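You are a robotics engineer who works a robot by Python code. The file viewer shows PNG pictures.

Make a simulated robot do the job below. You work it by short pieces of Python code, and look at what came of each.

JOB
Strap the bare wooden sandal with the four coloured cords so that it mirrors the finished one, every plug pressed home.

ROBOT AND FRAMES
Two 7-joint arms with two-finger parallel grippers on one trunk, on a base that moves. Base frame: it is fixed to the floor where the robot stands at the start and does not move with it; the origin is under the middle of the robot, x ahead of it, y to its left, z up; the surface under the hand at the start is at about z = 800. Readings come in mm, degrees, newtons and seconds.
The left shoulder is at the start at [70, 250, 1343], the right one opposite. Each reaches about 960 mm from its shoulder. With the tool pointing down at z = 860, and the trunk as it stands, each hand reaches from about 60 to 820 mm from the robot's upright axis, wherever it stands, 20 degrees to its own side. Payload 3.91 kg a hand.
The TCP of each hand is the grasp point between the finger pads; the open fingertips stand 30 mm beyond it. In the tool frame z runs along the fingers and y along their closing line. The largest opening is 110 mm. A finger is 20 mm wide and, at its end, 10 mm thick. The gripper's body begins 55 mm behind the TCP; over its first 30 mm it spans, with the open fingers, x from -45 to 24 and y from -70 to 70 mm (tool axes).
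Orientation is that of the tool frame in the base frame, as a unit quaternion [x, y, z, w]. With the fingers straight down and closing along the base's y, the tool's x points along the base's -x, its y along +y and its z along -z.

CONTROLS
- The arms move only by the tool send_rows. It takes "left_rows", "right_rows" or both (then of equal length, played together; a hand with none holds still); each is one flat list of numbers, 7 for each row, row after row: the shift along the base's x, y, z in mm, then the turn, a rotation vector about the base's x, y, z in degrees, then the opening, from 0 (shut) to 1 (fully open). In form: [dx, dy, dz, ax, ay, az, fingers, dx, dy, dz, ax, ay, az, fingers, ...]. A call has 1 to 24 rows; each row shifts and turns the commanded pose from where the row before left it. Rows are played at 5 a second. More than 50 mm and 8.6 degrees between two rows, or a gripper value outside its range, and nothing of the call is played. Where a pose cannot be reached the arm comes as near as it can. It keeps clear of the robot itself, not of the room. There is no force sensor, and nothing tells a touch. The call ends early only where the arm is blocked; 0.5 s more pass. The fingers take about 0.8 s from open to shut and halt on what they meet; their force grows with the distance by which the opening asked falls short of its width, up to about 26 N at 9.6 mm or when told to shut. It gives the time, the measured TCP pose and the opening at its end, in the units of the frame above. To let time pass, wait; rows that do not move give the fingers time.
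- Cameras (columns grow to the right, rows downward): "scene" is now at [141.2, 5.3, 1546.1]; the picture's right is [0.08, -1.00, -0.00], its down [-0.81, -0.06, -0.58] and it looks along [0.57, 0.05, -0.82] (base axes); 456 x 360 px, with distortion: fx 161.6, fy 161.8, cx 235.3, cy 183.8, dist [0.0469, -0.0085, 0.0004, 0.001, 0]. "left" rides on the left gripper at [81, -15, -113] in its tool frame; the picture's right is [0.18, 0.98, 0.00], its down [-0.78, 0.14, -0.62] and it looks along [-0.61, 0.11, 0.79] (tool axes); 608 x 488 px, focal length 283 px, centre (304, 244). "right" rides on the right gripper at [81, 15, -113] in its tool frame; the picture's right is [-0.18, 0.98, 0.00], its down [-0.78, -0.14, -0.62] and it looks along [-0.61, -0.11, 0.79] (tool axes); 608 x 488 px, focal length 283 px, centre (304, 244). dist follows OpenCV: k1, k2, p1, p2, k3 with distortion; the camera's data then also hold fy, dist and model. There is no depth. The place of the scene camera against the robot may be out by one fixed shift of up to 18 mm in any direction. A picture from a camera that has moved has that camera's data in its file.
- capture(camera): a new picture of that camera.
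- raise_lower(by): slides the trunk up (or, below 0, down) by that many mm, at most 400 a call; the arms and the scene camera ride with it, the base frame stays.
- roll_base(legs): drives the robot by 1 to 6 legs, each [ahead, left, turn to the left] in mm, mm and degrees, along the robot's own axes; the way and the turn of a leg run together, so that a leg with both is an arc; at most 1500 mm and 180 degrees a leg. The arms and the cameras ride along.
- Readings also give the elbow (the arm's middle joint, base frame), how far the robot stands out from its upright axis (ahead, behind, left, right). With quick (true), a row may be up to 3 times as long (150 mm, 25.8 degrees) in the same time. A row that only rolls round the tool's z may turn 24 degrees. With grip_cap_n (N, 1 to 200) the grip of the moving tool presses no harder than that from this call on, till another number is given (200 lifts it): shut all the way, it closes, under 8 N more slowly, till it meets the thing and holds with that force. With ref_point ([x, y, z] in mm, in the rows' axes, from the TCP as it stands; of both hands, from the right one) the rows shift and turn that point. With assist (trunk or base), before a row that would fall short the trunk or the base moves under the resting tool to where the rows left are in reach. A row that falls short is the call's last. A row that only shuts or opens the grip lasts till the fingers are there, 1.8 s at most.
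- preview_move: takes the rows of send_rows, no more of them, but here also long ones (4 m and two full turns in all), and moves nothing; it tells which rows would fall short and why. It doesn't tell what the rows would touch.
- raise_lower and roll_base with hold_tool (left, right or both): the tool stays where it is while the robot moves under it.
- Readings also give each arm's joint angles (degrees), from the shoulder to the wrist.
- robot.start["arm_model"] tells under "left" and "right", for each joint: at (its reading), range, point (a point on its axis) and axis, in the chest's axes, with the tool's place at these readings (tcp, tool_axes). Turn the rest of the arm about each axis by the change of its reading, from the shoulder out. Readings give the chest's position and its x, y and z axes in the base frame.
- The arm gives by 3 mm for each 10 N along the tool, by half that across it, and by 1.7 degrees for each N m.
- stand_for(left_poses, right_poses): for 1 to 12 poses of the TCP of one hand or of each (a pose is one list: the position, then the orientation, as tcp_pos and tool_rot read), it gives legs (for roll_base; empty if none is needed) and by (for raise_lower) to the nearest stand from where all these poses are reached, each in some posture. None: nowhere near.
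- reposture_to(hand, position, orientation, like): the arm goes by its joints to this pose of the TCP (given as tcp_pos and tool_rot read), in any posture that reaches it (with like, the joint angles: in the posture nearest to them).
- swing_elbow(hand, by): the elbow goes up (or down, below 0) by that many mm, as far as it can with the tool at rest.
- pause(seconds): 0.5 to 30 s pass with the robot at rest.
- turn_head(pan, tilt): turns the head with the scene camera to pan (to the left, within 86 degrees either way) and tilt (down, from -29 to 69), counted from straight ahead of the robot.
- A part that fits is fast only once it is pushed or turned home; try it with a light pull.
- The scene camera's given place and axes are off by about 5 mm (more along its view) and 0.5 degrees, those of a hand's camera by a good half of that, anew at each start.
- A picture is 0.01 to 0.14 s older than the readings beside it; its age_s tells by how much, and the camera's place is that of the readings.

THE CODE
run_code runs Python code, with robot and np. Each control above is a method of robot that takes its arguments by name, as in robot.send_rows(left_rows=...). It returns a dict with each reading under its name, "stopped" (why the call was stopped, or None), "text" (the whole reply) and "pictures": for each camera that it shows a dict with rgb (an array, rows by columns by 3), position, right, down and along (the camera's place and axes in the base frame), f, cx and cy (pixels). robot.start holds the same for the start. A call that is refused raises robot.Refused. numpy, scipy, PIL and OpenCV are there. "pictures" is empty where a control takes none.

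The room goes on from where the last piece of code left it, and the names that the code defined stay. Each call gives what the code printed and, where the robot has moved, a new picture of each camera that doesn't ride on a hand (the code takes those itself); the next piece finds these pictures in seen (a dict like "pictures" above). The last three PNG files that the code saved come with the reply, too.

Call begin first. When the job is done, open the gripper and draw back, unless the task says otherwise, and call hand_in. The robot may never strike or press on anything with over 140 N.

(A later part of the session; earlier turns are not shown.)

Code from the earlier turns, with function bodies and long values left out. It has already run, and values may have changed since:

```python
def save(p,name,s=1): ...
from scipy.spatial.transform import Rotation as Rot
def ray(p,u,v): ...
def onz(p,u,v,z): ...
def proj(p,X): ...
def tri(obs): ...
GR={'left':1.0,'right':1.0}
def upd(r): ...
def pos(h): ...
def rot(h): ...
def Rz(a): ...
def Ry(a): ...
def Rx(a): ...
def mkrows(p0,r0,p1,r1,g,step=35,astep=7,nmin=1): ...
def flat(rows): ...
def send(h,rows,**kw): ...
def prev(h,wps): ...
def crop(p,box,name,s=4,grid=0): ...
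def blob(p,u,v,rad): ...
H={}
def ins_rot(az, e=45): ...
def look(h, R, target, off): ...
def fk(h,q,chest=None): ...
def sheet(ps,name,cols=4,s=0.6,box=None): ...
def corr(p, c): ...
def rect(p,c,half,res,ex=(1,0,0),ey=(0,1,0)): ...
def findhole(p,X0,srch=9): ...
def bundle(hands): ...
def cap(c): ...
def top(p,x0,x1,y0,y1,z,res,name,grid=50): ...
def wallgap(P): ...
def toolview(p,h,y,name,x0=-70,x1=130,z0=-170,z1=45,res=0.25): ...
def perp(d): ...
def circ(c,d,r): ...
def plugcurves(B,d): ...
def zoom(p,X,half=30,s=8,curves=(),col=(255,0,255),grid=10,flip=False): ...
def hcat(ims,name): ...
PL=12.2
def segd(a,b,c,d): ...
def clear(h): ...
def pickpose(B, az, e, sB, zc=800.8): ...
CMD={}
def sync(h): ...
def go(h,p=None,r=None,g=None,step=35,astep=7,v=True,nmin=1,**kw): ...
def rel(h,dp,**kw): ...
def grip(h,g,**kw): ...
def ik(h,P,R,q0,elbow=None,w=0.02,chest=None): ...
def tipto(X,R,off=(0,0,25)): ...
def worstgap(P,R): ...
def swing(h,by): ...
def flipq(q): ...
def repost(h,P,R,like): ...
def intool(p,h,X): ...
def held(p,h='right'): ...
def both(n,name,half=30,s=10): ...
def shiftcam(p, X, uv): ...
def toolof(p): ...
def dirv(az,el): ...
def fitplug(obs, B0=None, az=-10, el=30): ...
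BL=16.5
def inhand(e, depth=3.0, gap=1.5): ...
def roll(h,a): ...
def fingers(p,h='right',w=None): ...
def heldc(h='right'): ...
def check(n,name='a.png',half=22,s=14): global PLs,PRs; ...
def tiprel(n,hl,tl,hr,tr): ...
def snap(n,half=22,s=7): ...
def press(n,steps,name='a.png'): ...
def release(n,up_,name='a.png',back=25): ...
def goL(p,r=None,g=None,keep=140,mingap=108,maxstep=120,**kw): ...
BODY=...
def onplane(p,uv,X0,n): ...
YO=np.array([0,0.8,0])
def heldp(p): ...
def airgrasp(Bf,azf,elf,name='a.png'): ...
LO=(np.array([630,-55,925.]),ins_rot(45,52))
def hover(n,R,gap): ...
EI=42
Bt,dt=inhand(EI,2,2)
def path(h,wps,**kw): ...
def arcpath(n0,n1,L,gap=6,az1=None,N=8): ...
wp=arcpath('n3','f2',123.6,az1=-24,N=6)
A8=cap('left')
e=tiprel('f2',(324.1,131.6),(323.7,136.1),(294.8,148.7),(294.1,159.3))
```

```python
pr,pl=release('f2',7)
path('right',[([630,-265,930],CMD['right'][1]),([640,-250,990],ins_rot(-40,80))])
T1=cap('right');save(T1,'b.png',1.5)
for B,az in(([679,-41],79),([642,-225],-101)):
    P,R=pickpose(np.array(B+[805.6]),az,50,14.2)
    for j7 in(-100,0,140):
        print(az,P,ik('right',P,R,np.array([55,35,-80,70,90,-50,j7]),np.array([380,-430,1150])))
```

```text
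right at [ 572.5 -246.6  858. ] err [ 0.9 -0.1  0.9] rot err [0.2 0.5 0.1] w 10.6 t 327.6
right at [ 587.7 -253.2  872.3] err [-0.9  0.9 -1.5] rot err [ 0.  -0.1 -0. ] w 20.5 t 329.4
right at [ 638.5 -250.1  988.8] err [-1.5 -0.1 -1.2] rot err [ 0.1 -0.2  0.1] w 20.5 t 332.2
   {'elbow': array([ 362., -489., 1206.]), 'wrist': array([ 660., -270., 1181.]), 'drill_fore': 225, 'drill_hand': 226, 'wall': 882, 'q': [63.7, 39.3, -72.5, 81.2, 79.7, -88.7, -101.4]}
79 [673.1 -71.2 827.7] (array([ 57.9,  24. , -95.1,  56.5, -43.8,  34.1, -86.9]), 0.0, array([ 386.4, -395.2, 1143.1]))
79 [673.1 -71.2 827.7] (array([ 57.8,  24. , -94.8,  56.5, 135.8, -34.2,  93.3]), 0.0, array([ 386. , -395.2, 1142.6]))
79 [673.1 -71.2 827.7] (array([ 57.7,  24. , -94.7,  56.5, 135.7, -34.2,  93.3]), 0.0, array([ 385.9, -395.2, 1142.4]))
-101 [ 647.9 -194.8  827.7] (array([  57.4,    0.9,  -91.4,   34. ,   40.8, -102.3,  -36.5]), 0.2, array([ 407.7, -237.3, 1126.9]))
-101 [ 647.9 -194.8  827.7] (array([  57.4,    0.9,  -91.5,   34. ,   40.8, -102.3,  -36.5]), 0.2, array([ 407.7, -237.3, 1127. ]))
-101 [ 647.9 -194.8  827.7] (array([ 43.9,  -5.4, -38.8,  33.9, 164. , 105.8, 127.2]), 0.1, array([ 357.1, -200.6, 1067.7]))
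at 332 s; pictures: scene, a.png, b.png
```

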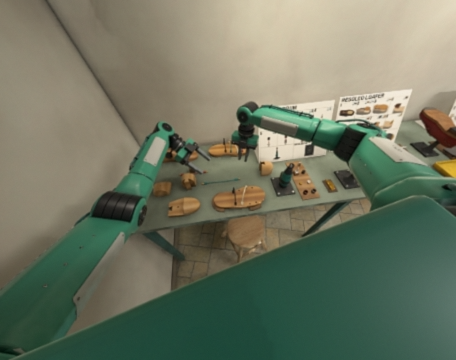

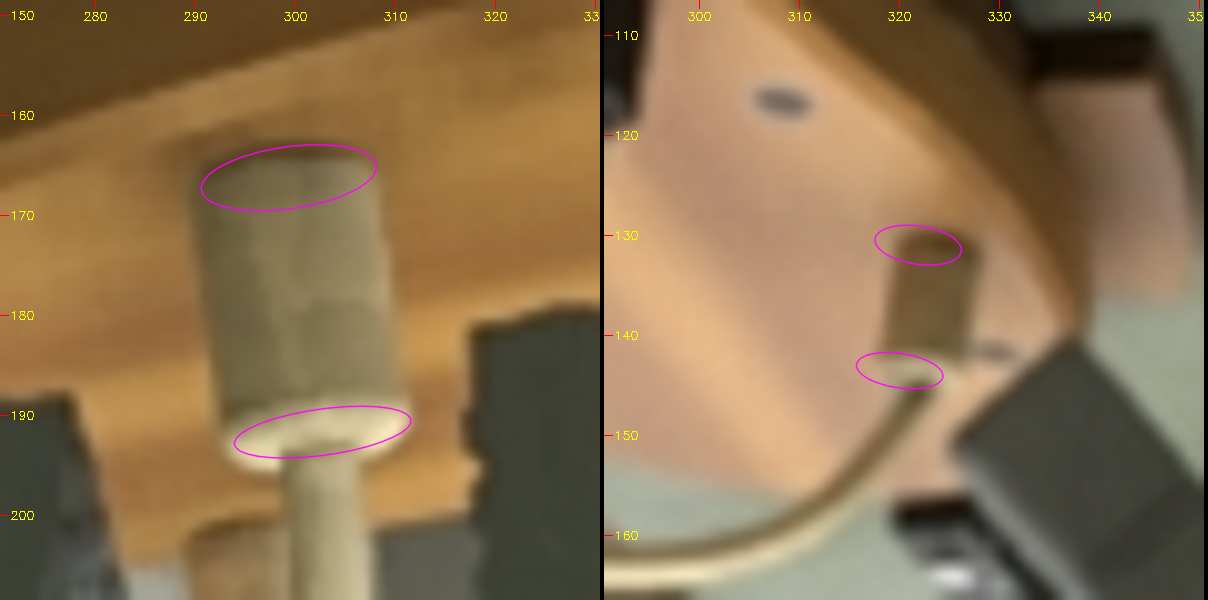

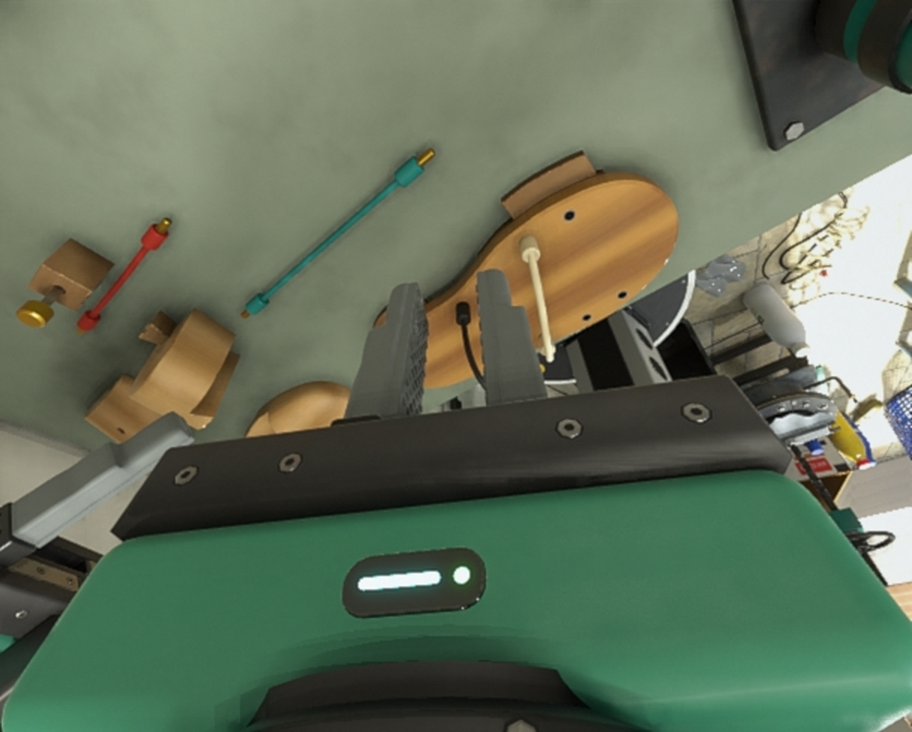

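```python
goL([650,10,1020],ins_rot(100,62),g=0.5)
goL([610,120,1030],ins_rot(140,62))
tipt=onz(T1,288.5,101,805.6);Tt=onz(T1,266,120,805.6);dd=(tipt-Tt)/np.linalg.norm(tipt-Tt);azt=np.degrees(np.arctan2(dd[1],dd[0]));print(tipt,Tt,azt,np.linalg.norm(tipt-Tt))
Bk=Tt+BL*dd
P,R=pickpose(Bk,-101,50,14.2)
path('right',[([650,-220,980],ins_rot(-101,100)),(P+[0,0,80],R),(P+[0,0,25],R)],step=25)
go('right',g=0.24)
T2=cap('right');save(T2,'b.png',1.5)
hcat([zoom(T2,Bk,35,12,plugcurves(Bk,dd),grid=5)],'a.png')
```

```text
left at [ 650.2   11.7 1019.2] err [ 0.2  1.7 -0.8] rot err [-0.3 -0.1  0.2] w 54.5 t 336.6
  L elbow [336.7, 272.7, 1043.3] gap 137 [39.0, 4.6, -28.7, 84.2, 44.3, -95.8, -42.6] [732.0, 290.0, 345.0, 572.0]
  swing left [314.5, 205.2, 1028.4] 207 [34.8, -5.6, -15.6, 84.1, 30.4, -103.0, -52.3] [ 0.2  2.  -0.8]
left at [ 611.1  122.3 1029.4] err [ 1.1  2.3 -0.6] rot err [-0.3  0.2  0. ] w 54.5 t 340.6
  L elbow [241.3, 221.7, 979.0] gap 204 [22.5, -3.6, -7.3, 106.3, 14.6, -104.1, -25.2] [731.0, 290.0, 312.0, 571.0]
[ 637.5 -237.7  805.6] [ 643.6 -209.   805.6] -102.00559385526965 29.345624110761584
right at [ 646.7 -195.1  851.8] err [ 0.6 -0.1 -0.9] rot err [-0.3  0.  -0.1] w 20.5 t 346.5
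   {'elbow': array([ 418., -265., 1147.]), 'wrist': array([669., -52., 977.]), 'drill_fore': 259, 'drill_hand': 275, 'wall': 652, 'q': [61.0, 5.1, -96.4, 43.6, 47.4, -105.8, -32.3]}
right at [ 646.2 -196.3  851.1] err [ 0.1 -1.3 -1.6] rot err [-0.2  0.1 -0.1] w 26.5 t 347.0
at 347 s; pictures: scene, b.png, a.png
```

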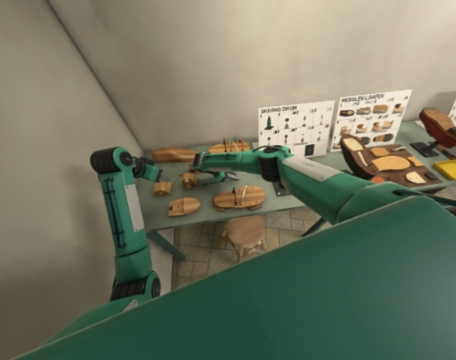

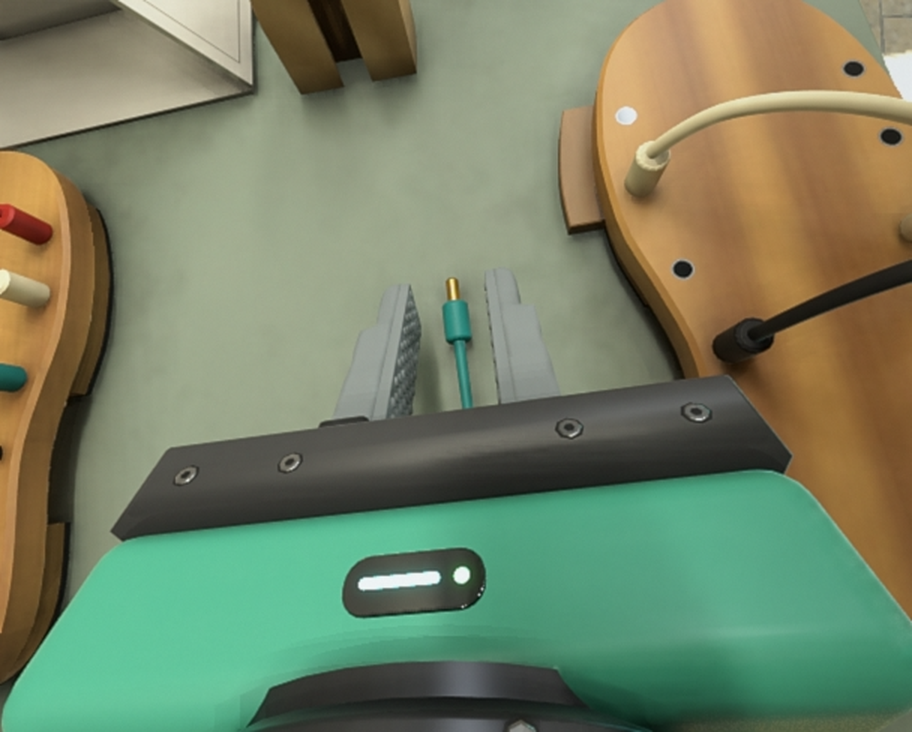

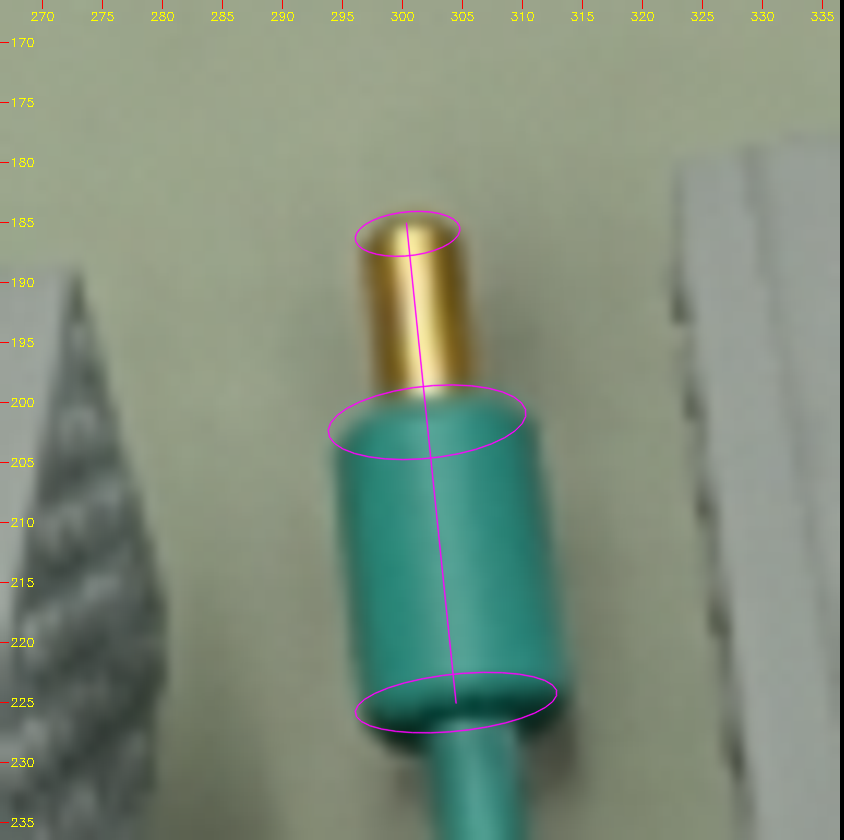

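```python
Bk=onz(T2,302.6,202.2,805.6);bias=toolof(T2)[0]-CMD['right'][0];print(Bk,bias)
P,R=pickpose(Bk,-101,50,14.2,zc=801.2);P=P-R.apply(YO)
go('right',P+[0,0,5],R,step=8);go('right',P,R,step=3)
grip('right',0)
T3=cap('right')
rel('right',[0,0,30],step=10)
T4=cap('right')
hcat([zoom(p,(298,195),35,8,grid=5) for p in(T3,T4)],'a.png')
```

```text
[ 640.  -224.8  805.6] [-0.8  0.1 -2.7]
right at [ 647.1 -195.3  832. ] err [ 0.5 -0.6 -1.1] rot err [-0.2  0.1 -0.1] w 26.5 t 348.1
right at [ 647.3 -194.9  826.8] err [ 0.7 -0.2 -1.3] rot err [-0.2  0.1 -0.1] w 26.5 t 348.8
right at [ 646.7 -196.3  828.3] err [ 0.1 -1.6  0.2] rot err [-0.2  0.1 -0.1] w 10.8 t 349.4
right at [ 646.4 -194.5  857. ] err [-0.2  0.2 -1.1] rot err [-0.3  0.2 -0.2] w 10.8 t 350.5
at 351 s; pictures: scene, a.png
```

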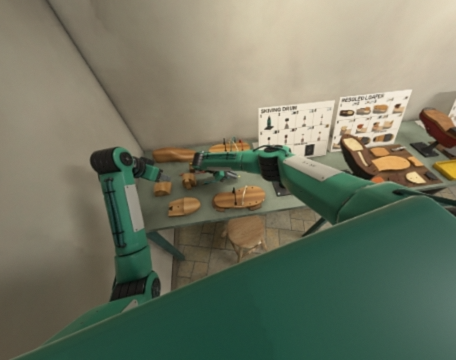

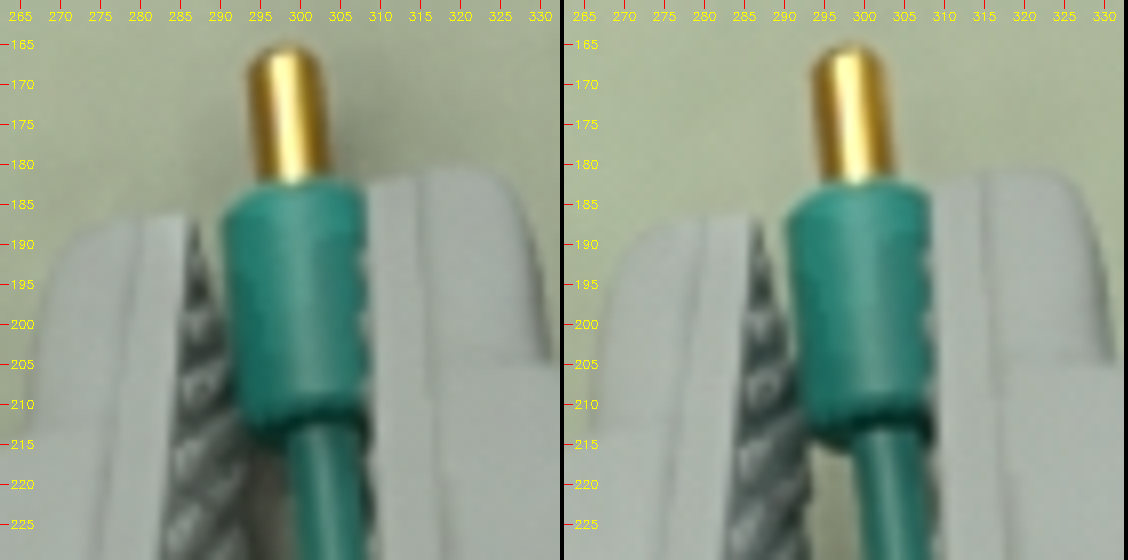

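```python
EI=50;dt=np.array([np.cos(np.radians(EI)),0,np.sin(np.radians(EI))])
P3,R3_=toolof(T3);Bt=R3_.inv().apply(onz(T3,299.3,185.5,805.6)-P3);print(Bt);Bt[1]=0
R=ins_rot(190,EI)
path('right',[([640,-220,1000],CMD['right'][1]),([600,-250,1050],ins_rot(-110,100)),([520,-250,1040],ins_rot(-150,75)),(hover('n2',R,110),R)],step=25)
goL([640,10,1000],ins_rot(100,65),g=0.7)
goL(*LO)
path('right',[(hover('n2',R,40),R),(hover('n2',R,6),R)],step=12)
check('n2');save(PLs,'b.png',1.5)
```

```text
[ 4.1  0.8 38.6]
right at [ 444.1 -226.8  982.3] err [-0.8  0.3 -0.8] rot err [ 0.1  0.1 -0.2] w 10.8 t 358.0
   {'elbow': array([ 225., -594., 1214.]), 'wrist': array([ 319., -246., 1130.]), 'drill_fore': 300, 'drill_hand': 227, 'wall': 1010, 'q': [50.4, 62.2, -91.0, 135.5, 10.7, -67.1, 79.8]}
left at [640.7  10.5 998.8] err [ 0.7  0.5 -1.2] rot err [-0.3  0.5 -0.2] w 75.9 t 360.9
  L elbow [305.0, 207.7, 1020.3] gap 207 [33.5, -5.1, -17.6, 83.9, 28.7, -103.0, -51.8] [696.0, 290.0, 312.0, 664.0]
left at [630.  -51.7 923.2] err [ 0.   3.3 -1.8] rot err [0.  0.1 0. ] w 75.9 t 364.0
  L elbow [369.1, 181.1, 1089.1] gap 221 [47.0, -8.8, -25.7, 45.1, 49.1, -103.6, -105.9] [776.0, 290.0, 316.0, 664.0]
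right at [ 443.1 -226.5  877.4] err [-1.8  0.6 -1.7] rot err [ 0.   0.1 -0.3] w 10.8 t 366.6
   {'elbow': array([ 222., -575., 1166.]), 'wrist': array([ 320., -247., 1025.]), 'drill_fore': 259, 'drill_hand': 225, 'wall': 991, 'q': [41.0, 57.1, -93.3, 122.7, -2.0, -59.3, 85.1]}
hole px [292.3 214.6] [295.3 159.9] tip px [292.2 218.9] [297.1 166.9] model tip [ 0.1 -0.8  6. ] [-0.2  0.5  4.9]
at 367 s; pictures: scene, a.png, b.png
```

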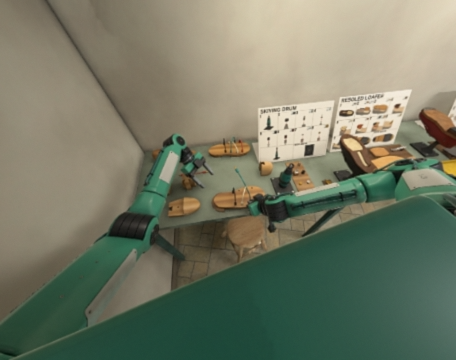

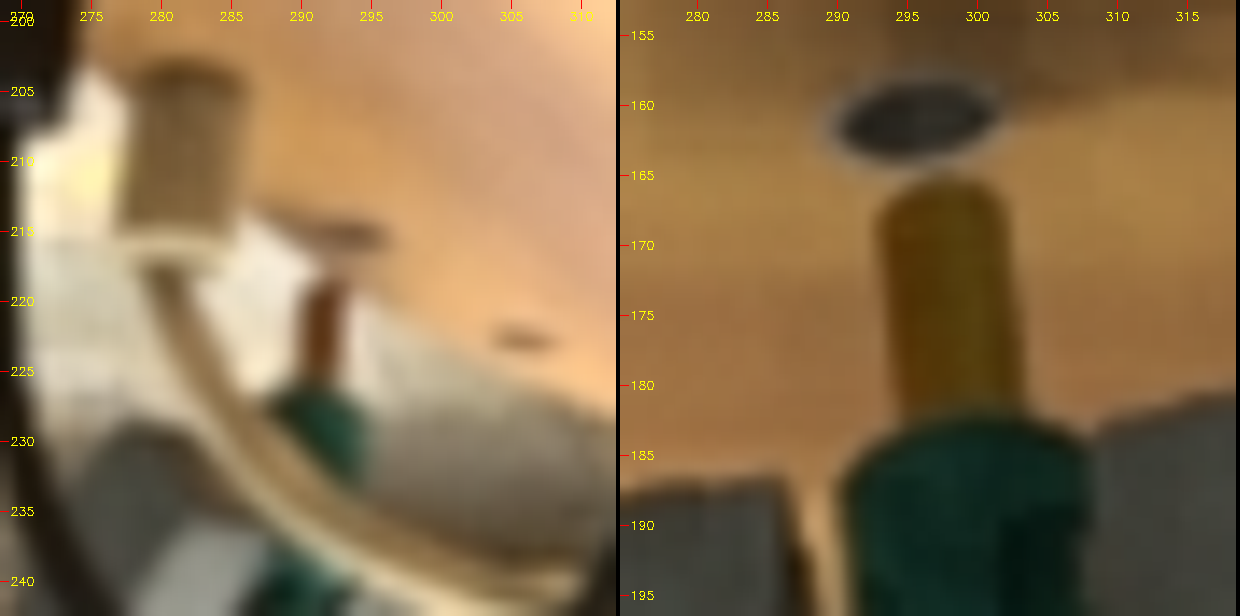

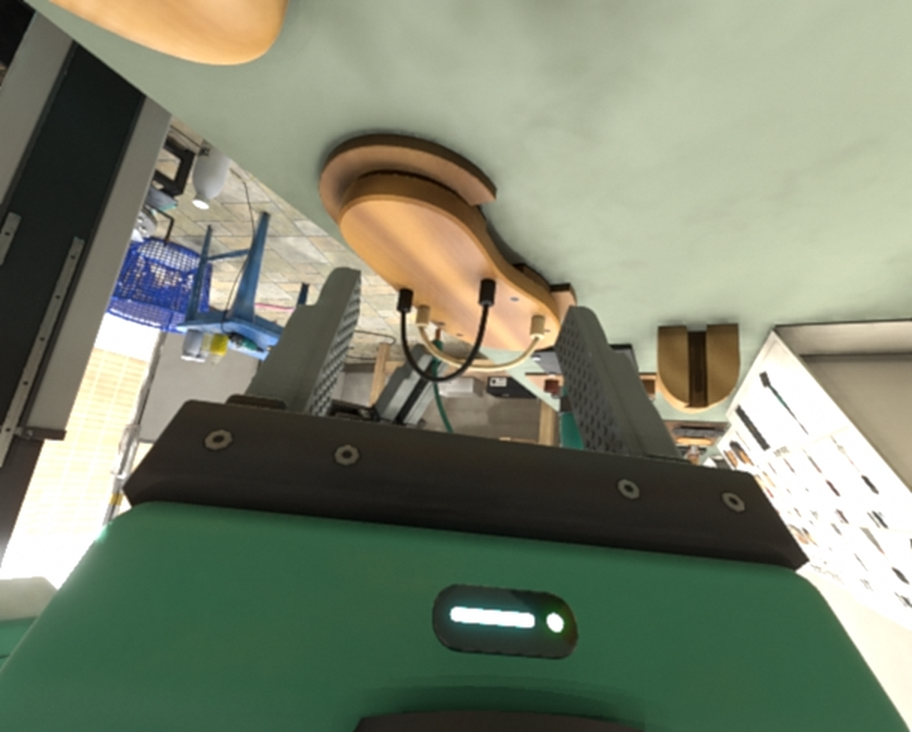

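```python
e=tiprel('n2',(293.6,215.3),(291.9,219),(295.7,161),(297.3,167.4))
rel('right',[-e[0],-e[1],-(e[2]-2)],step=2)
press('n2',[0,-5,-4,-4])
```

```text
tip-hole [-1.88  0.36  5.34] [array([0., 0.]), array([ 0., -0.])]
right at [ 445.6 -227.3  873.7] err [-1.2  0.2 -2. ] rot err [ 0.1  0.1 -0.3] w 10.8 t 370.6
dz 0 B-hole [ 1.9 -1.3 13. ] give [-0.  -0.2 -1.8] [-1.1  0.2 -2. ] w 10.8
dz -5 B-hole [ 0.4 -1.2  9. ] give [-1.7 -0.  -0.9] [ 0.2  0.9 -1.2] w 10.8
dz -4 B-hole [ 1.3 -0.2  5. ] give [-0.7  0.9 -0.8] [0.9 2.2 0.2] w 10.8
dz -4 B-hole [0.1 0.6 2.5] give [-2.1  1.8  0.5] [-0.8  0.   2.1] w 10.8
at 374 s; pictures: scene, a.png
```

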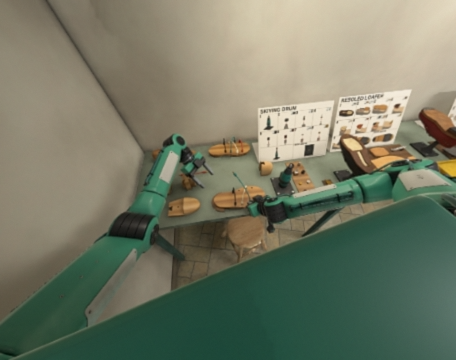

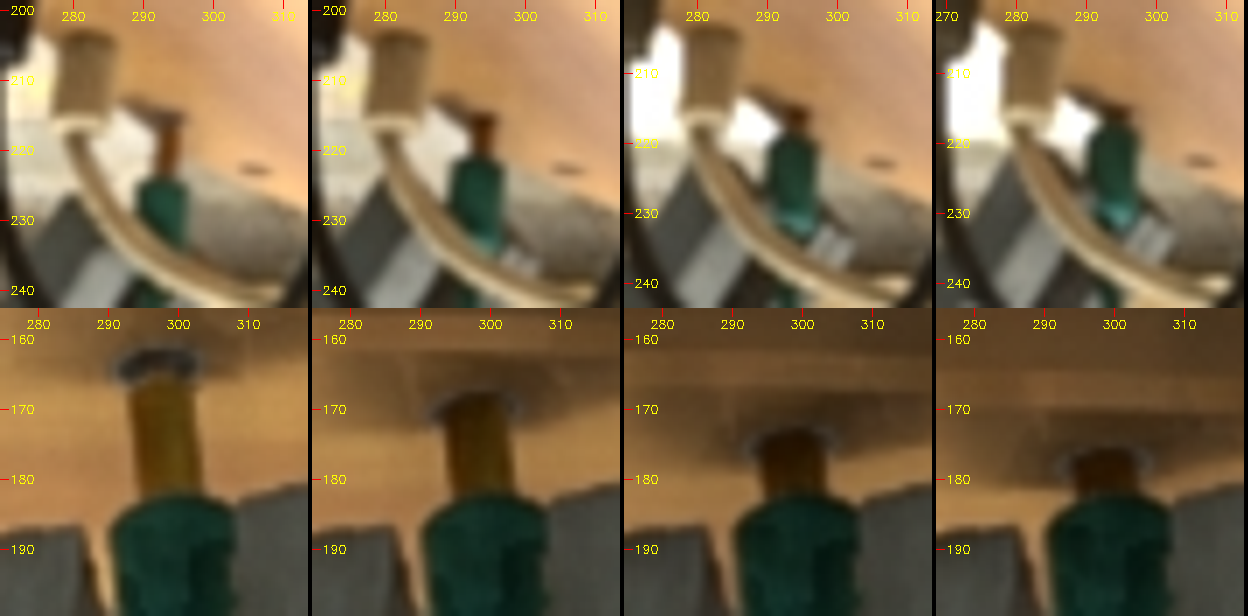

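```python
press('n2',[-3,-2,-2,-1.5])
```

```text
dz -3 B-hole [ 1.2 -1.2 -0.1] give [-1.1 -0.1  0.9] [-0.5  0.5  2.5] w 10.8
dz -2 B-hole [ 1.5 -0.3 -0.1] give [-0.8  0.7  2.9] [-0.9  0.   2.7] w 10.8
dz -2 B-hole [ 1.7 -1.1 -0.1] give [-0.7 -0.1  4.8] [-1.1  0.   4.4] w 10.8
dz -1.5 B-hole [ 1.6 -1.  -0.1] give [-0.8  0.1  6.2] [-1.1  0.   5.8] w 10.8
at 377 s; pictures: scene, a.png
```

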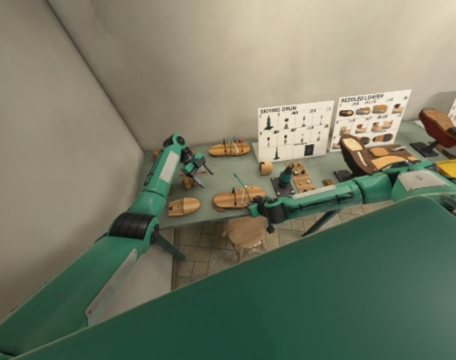

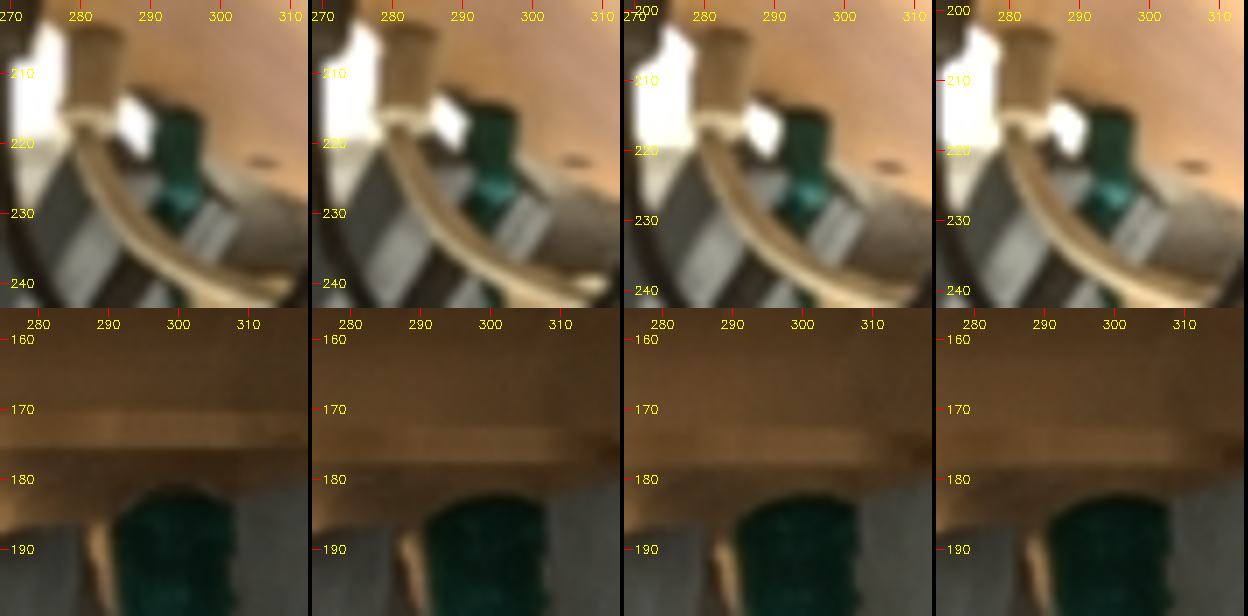

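```python
pr,pl=release('n2',7)
path('right',[([400,-232,930],ins_rot(188,45))])
go('right',[400,-230,975],ins_rot(185,35),g=0.8)
goL([680,-45,985],ins_rot(52,40))
A5=cap('right');A6=cap('left');save(A5,'b.png',1.5);save(A6,'c.png',1.5)
```

```text
right at [ 446.1 -227.4  860.3] err [-0.7  0.1 -0.9] rot err [ 0.1 -0.1 -0.2] w 10.8 t 377.8
right at [ 431.  -229.9  878.1] err [ 0.   0.4 -2.3] rot err [ 0.1 -0.  -0.2] w 20.8 t 379.5
right at [ 399.4 -232.7  928.9] err [-0.6 -0.7 -1.1] rot err [ 0.   0.1 -0. ] w 20.8 t 380.4
   {'elbow': array([ 194., -595., 1183.]), 'wrist': array([ 261., -250., 1066.]), 'drill_fore': 312, 'drill_hand': 240, 'wall': 1016, 'q': [38.2, 62.2, -94.0, 134.1, -11.3, -66.9, 89.7]}
right at [ 399.3 -230.2  974.6] err [-0.7 -0.2 -0.4] rot err [-0.1 -0.1  0.2] w 87.9 t 381.4
left at [681.4 -41.9 984.9] err [ 1.4  3.1 -0.1] rot err [-0.   0.1  0.3] w 75.9 t 383.8
  L elbow [412.1, 178.2, 1152.2] gap 217 [57.9, -9.8, -16.8, 28.6, 56.5, -103.8, -106.7] [829.0, 290.0, 317.0, 666.0]
at 384 s; pictures: scene, a.png, b.png, c.png
```

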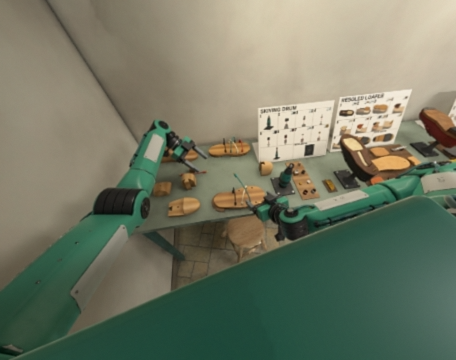

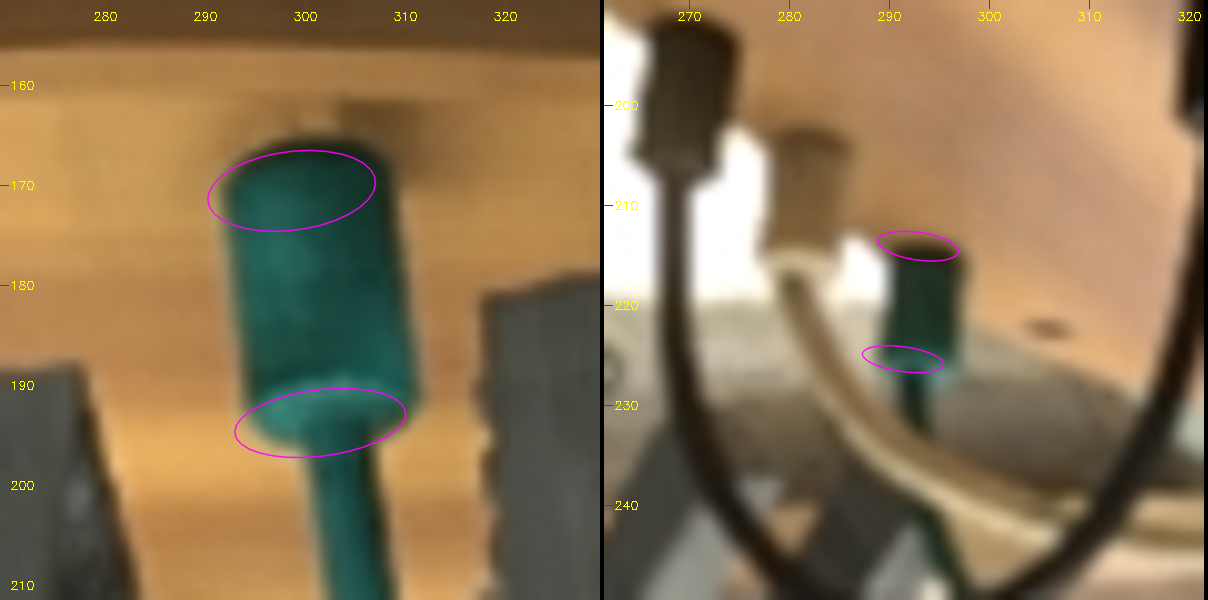

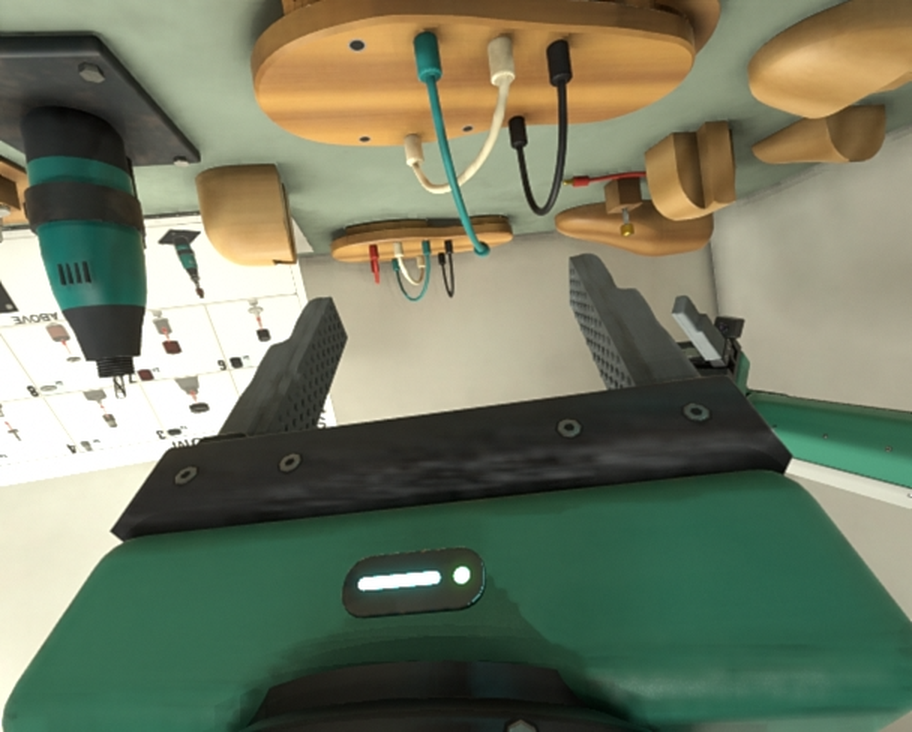

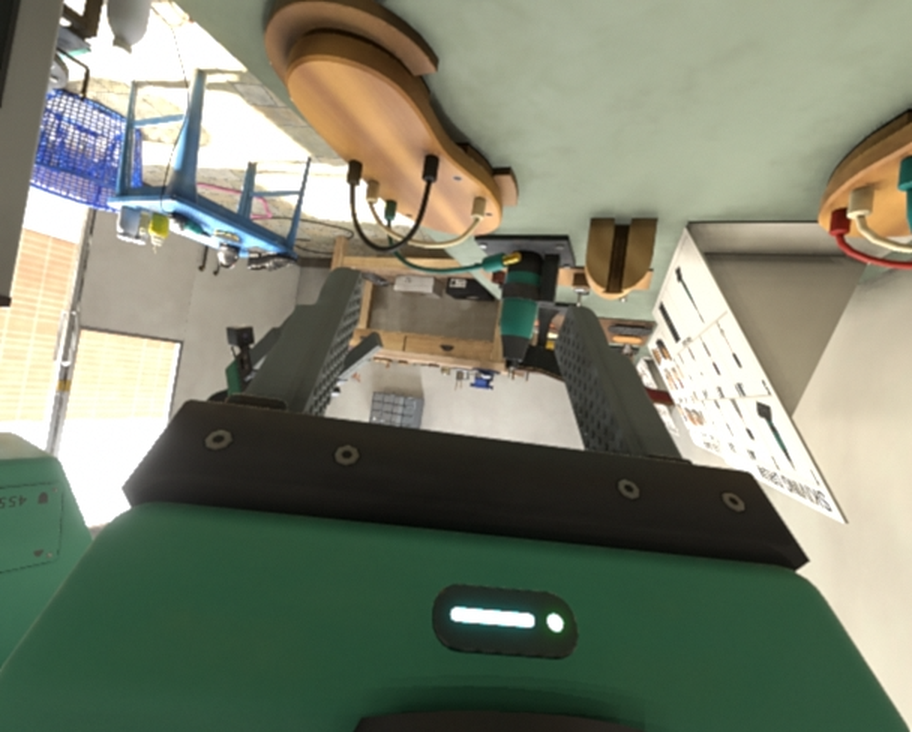

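```python
X,e=tri([(A6,329,176),(A5,321,165.5)]);print(X,e)
EI=45;Bt,dt=inhand(EI,2,2)
Rg=ins_rot(10,EI+90-5);Pg=X+8*dirv(10,0)-Rg.apply(Bt)
Rh=ins_rot(5,170)
path('right',[([420,-228,1000],Rh*Rz(180))])
GR['right']=0.33
roll('right',-180)
path('right',[(Pg+Rg.apply([0,0,-40])+[0,0,20],Rg)],step=25)
A7=cap('right');A8=cap('left')
hcat([zoom(A7,X+6*dirv(10,0),30,10,grid=5),zoom(A8,X+6*dirv(10,0),20,15,grid=5)],'a.png')
```

```text
[ 604.2 -198.4  900.8] [array([-0.3, -1.3]), array([-0.4,  1.2])]
right at [ 419.  -228.5  999.4] err [-1.  -0.5 -0.6] rot err [-0.1  0.3  0. ] w 87.9 t 385.2
   {'elbow': array([ 177., -589., 1159.]), 'wrist': array([ 227., -243., 1035.]), 'drill_fore': 330, 'drill_hand': 236, 'wall': 1013, 'q': [30.7, 60.5, -94.0, 132.6, -54.9, -75.9, 104.8]}
rolled [54.0, 56.5, -121.0, 132.2, -51.9, -86.9, -66.8] [-0.3  0.7 -1.4]
right at [ 559.1 -207.2  968.7] err [ 0.6 -0.7 -1.5] rot err [0.2 0.1 0.2] w 36.0 t 389.7
   {'elbow': array([ 338., -543., 1284.]), 'wrist': array([ 435., -227., 1116.]), 'drill_fore': 248, 'drill_hand': 230, 'wall': 940, 'q': [79.0, 49.5, -115.8, 118.3, 19.7, -55.4, -90.1]}
at 390 s; pictures: scene, a.png
```

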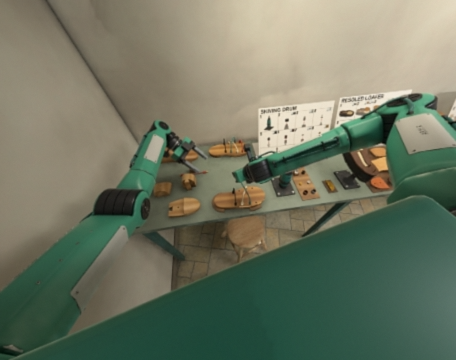

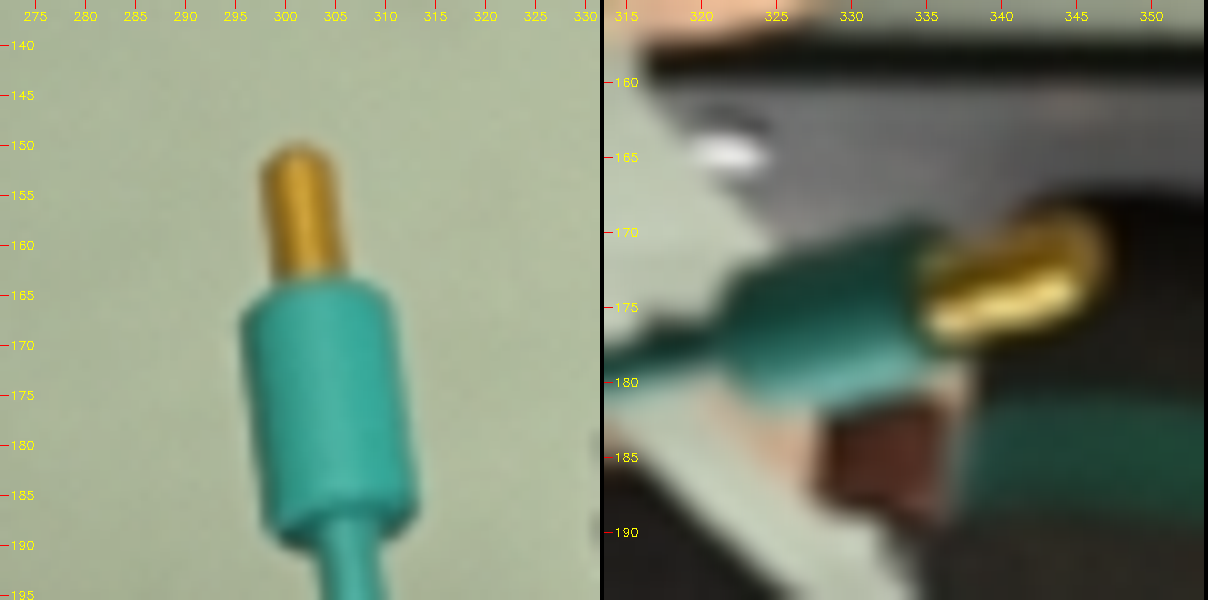

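```python
Bf,azf,elf=fitplug([(A7,(305.8,187.7),(303,166.2),(301.2,151.2)),(A8,(324.3,177),(336,174),(345,171.7))],az=10,el=-10)
print(Bf-H['n2'])
Rg=ins_rot(azf,EI+90+elf);Pg=Bf-Rg.apply(Bt+YO)
W=Pg+Rg.apply(BODY);print(W[:8])
airgrasp(Bf+[0,0,1],azf,elf)
A8=cap('left');save(A8,'b.png',1.5)
```

```text
B [ 610.7 -198.1  899.1] az,el [10.3 -6.6] res [ 0.3 -0.7  0.3 -0.1  0.1 -0.3 -0.9 -0.3 -0.7 -0.2 -0.3 -0.1]
[144.6  24.5  70.4]
[[ 502.  -145.9  933.7]
 [ 467.1 -152.2  978.4]
 [ 527.  -283.6  933.7]
 [ 492.2 -289.9  978.4]
 [ 555.2 -136.2  976.6]
 [ 520.3 -142.5 1021.3]
 [ 580.2 -273.9  976.6]
 [ 545.3 -280.3 1021.3]]
right at [ 567.3 -204.5  937.2] err [-0.2  0.6 -2. ] rot err [-0.  -0.3 -0.1] w 36.0 t 390.7
   {'elbow': array([ 346., -532., 1269.]), 'wrist': array([ 448., -226., 1088.]), 'drill_fore': 227, 'drill_hand': 227, 'wall': 927, 'q': [76.5, 47.2, -116.1, 113.5, 19.3, -52.9, -90.1]}
right at [ 581.3 -201.5  917.9] err [-1.5  0.8 -1.7] rot err [ 0.1 -0.3 -0.1] w 36.0 t 391.8
right at [ 580.9 -201.4  917.8] err [-1.9  0.9 -1.8] rot err [ 0.3 -0.   0.1] w 10.9 t 393.0
at 393 s; pictures: scene, a.png, b.png
```

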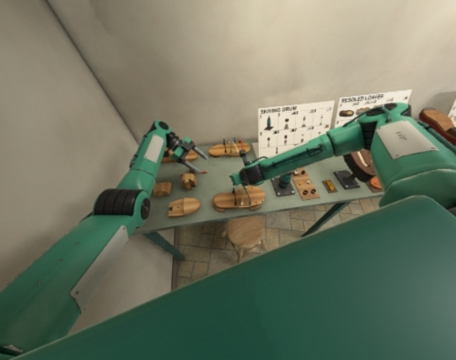

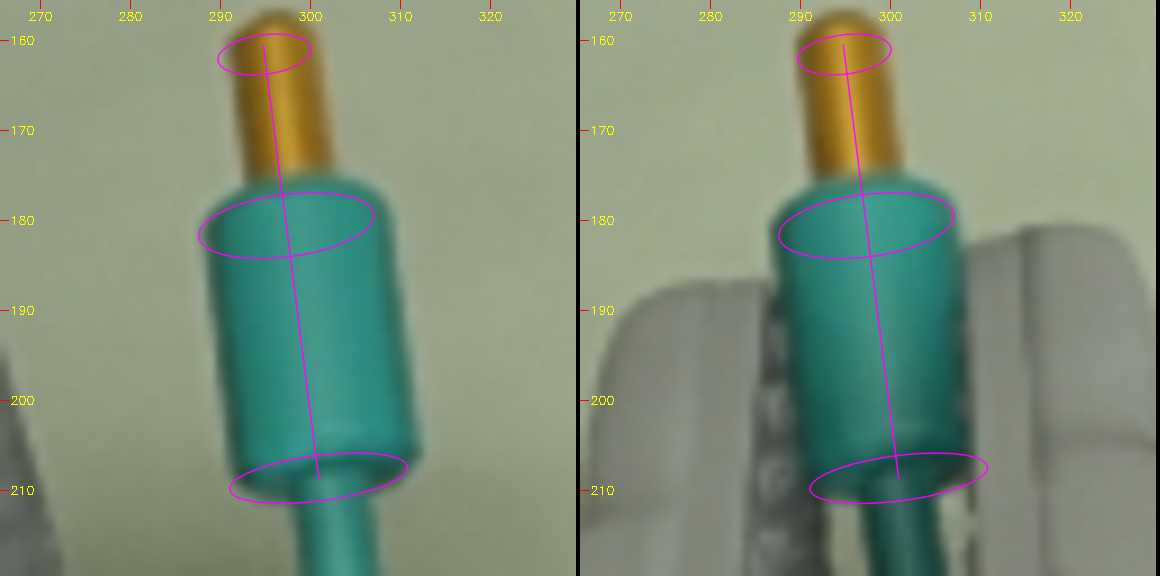

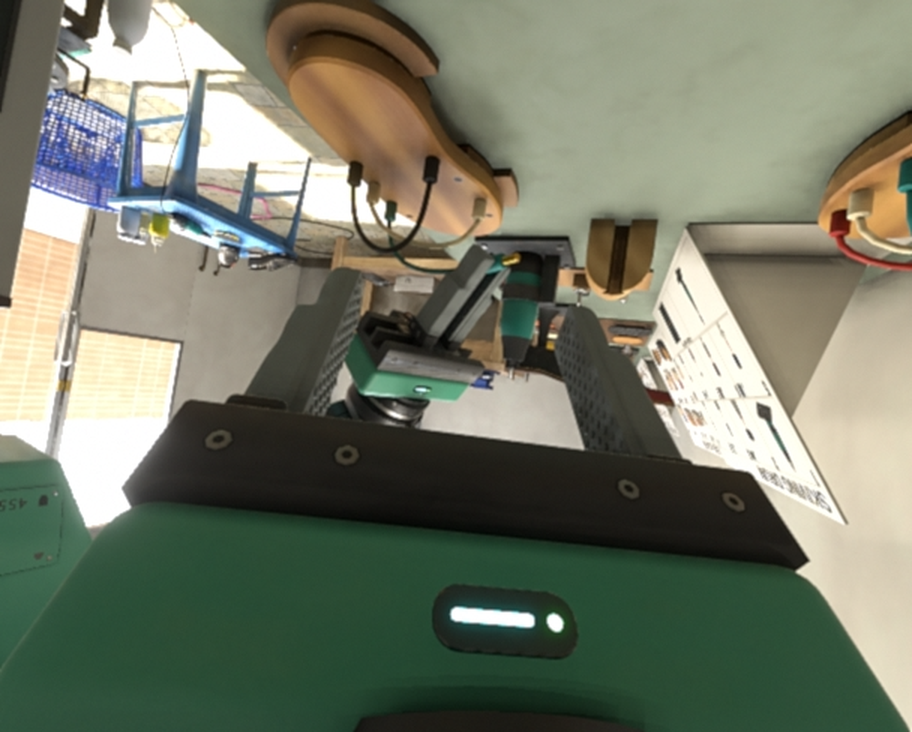

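```python
Bt=Bt+1.3*dt
goL([672,-10,965],ins_rot(58,46))
wp=arcpath('n2','f3',156,az1=12,N=6)
path('right',wp[:3],step=20,astep=6)
A8=cap('left')
path('right',wp[3:],step=20,astep=6)
check('f3');sheet([A8,PLs],'b.png',2,2.4,(170,30,450,290))
```

```text
left at [672.3  -7.1 964. ] err [ 0.3  2.9 -1. ] rot err [ 0.1  0.5 -0.1] w 75.9 t 393.9
  L elbow [381.6, 208.9, 1098.5] gap 192 [49.1, -5.3, -17.8, 45.3, 53.5, -103.8, -98.6] [803.0, 290.0, 313.0, 604.0]
  T [122.6  23.   48.6] chord 134 bend 110 tip z 884
  T [116.   23.2  41.3] chord 125 bend 124 tip z 870
  T [109.7  23.3  34.8] chord 117 bend 138 tip z 859
  T [103.4  23.2  28.8] chord 110 bend 152 tip z 849
  T [96.8 22.9 23.3] chord 102 bend 166 tip z 841
  T [89.3 22.1 18.1] chord 94 bend 180 tip z 835
right at [ 576.6 -199.   899.9] err [-1.1 -0.6 -2.1] rot err [ 0.2 -0.   0.1] w 10.9 t 396.9
   {'elbow': array([ 414., -452., 1301.]), 'wrist': array([ 583., -196., 1094.]), 'drill_fore': 245, 'drill_hand': 248, 'wall': 836, 'q': [84.1, 32.7, -120.7, 89.9, 86.7, -58.3, -132.3]}
right at [ 569.8 -195.3  876.5] err [-1.3  1.  -1.9] rot err [ 0.3  0.2 -0.1] w 10.9 t 399.8
   {'elbow': array([ 444., -337., 1223.]), 'wrist': array([ 698., -167., 1014.]), 'drill_fore': 238, 'drill_hand': 251, 'wall': 717, 'q': [73.9, 15.1, -118.2, 51.1, 116.3, -96.7, -159.4]}
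hole px [301.5 164.5] [299.5 150.2] tip px [300.5 168.4] [294.5 158.3] model tip [-0.2  0.8  6. ] [-1.5  3.3  4. ]
at 400 s; pictures: scene, a.png, b.png
```

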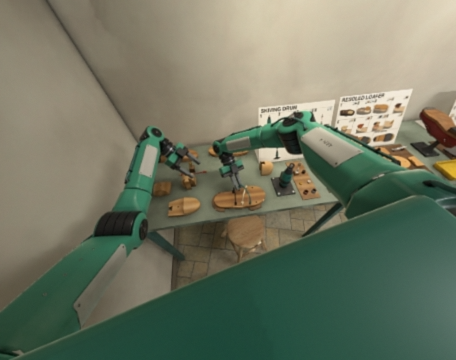

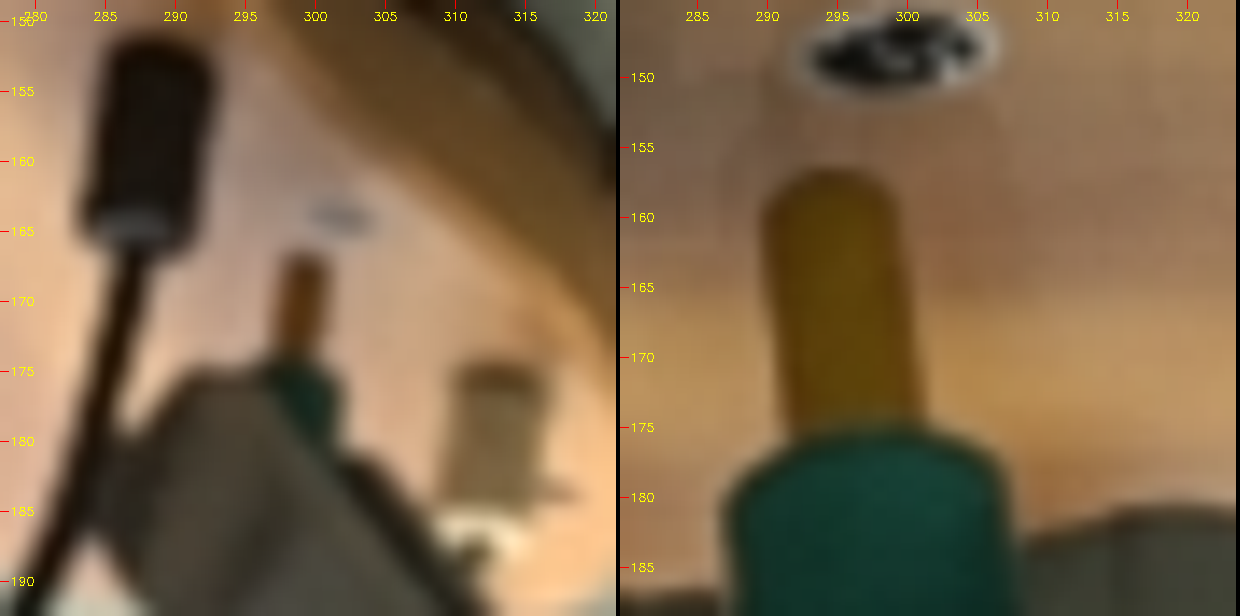

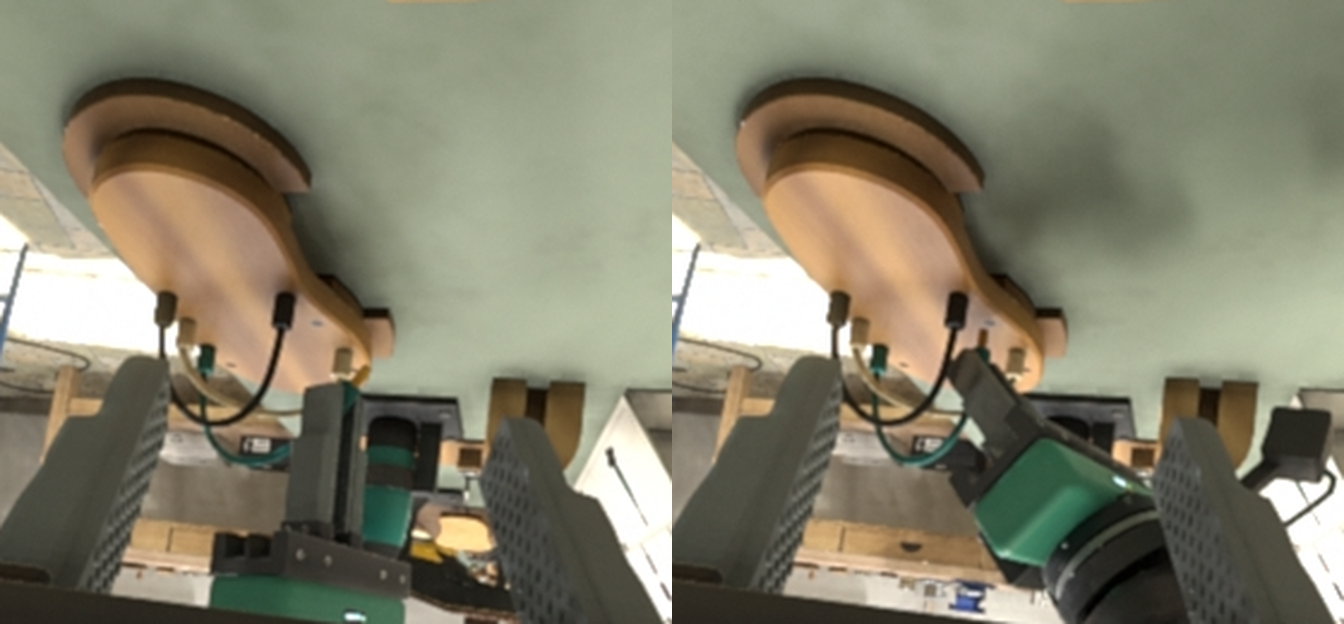

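```python
e=tiprel('f3',(301.7,164.1),(299.3,167.3),(299.2,148.1),(294.3,158.3))
rel('right',[-e[0],-e[1],-(e[2]-4)],step=2)
def check(n,name='a.png',half=22,s=14):
    global PLs,PRs
    PLs=cap('left');PRs=cap('right')
    hcat([zoom(p,H[n]+[0,0,6],half,s,grid=5) for p in(PLs,PRs)],name)
check('f3')
```

```text
tip-hole [-1.    3.34  5.74] [array([ 0.1, -0.2]), array([0.2, 0.5])]
right at [ 570.3 -198.1  874.4] err [-1.8  1.6 -2.3] rot err [ 0.4  0.2 -0.2] w 10.9 t 400.5
at 401 s; pictures: scene, a.png
```

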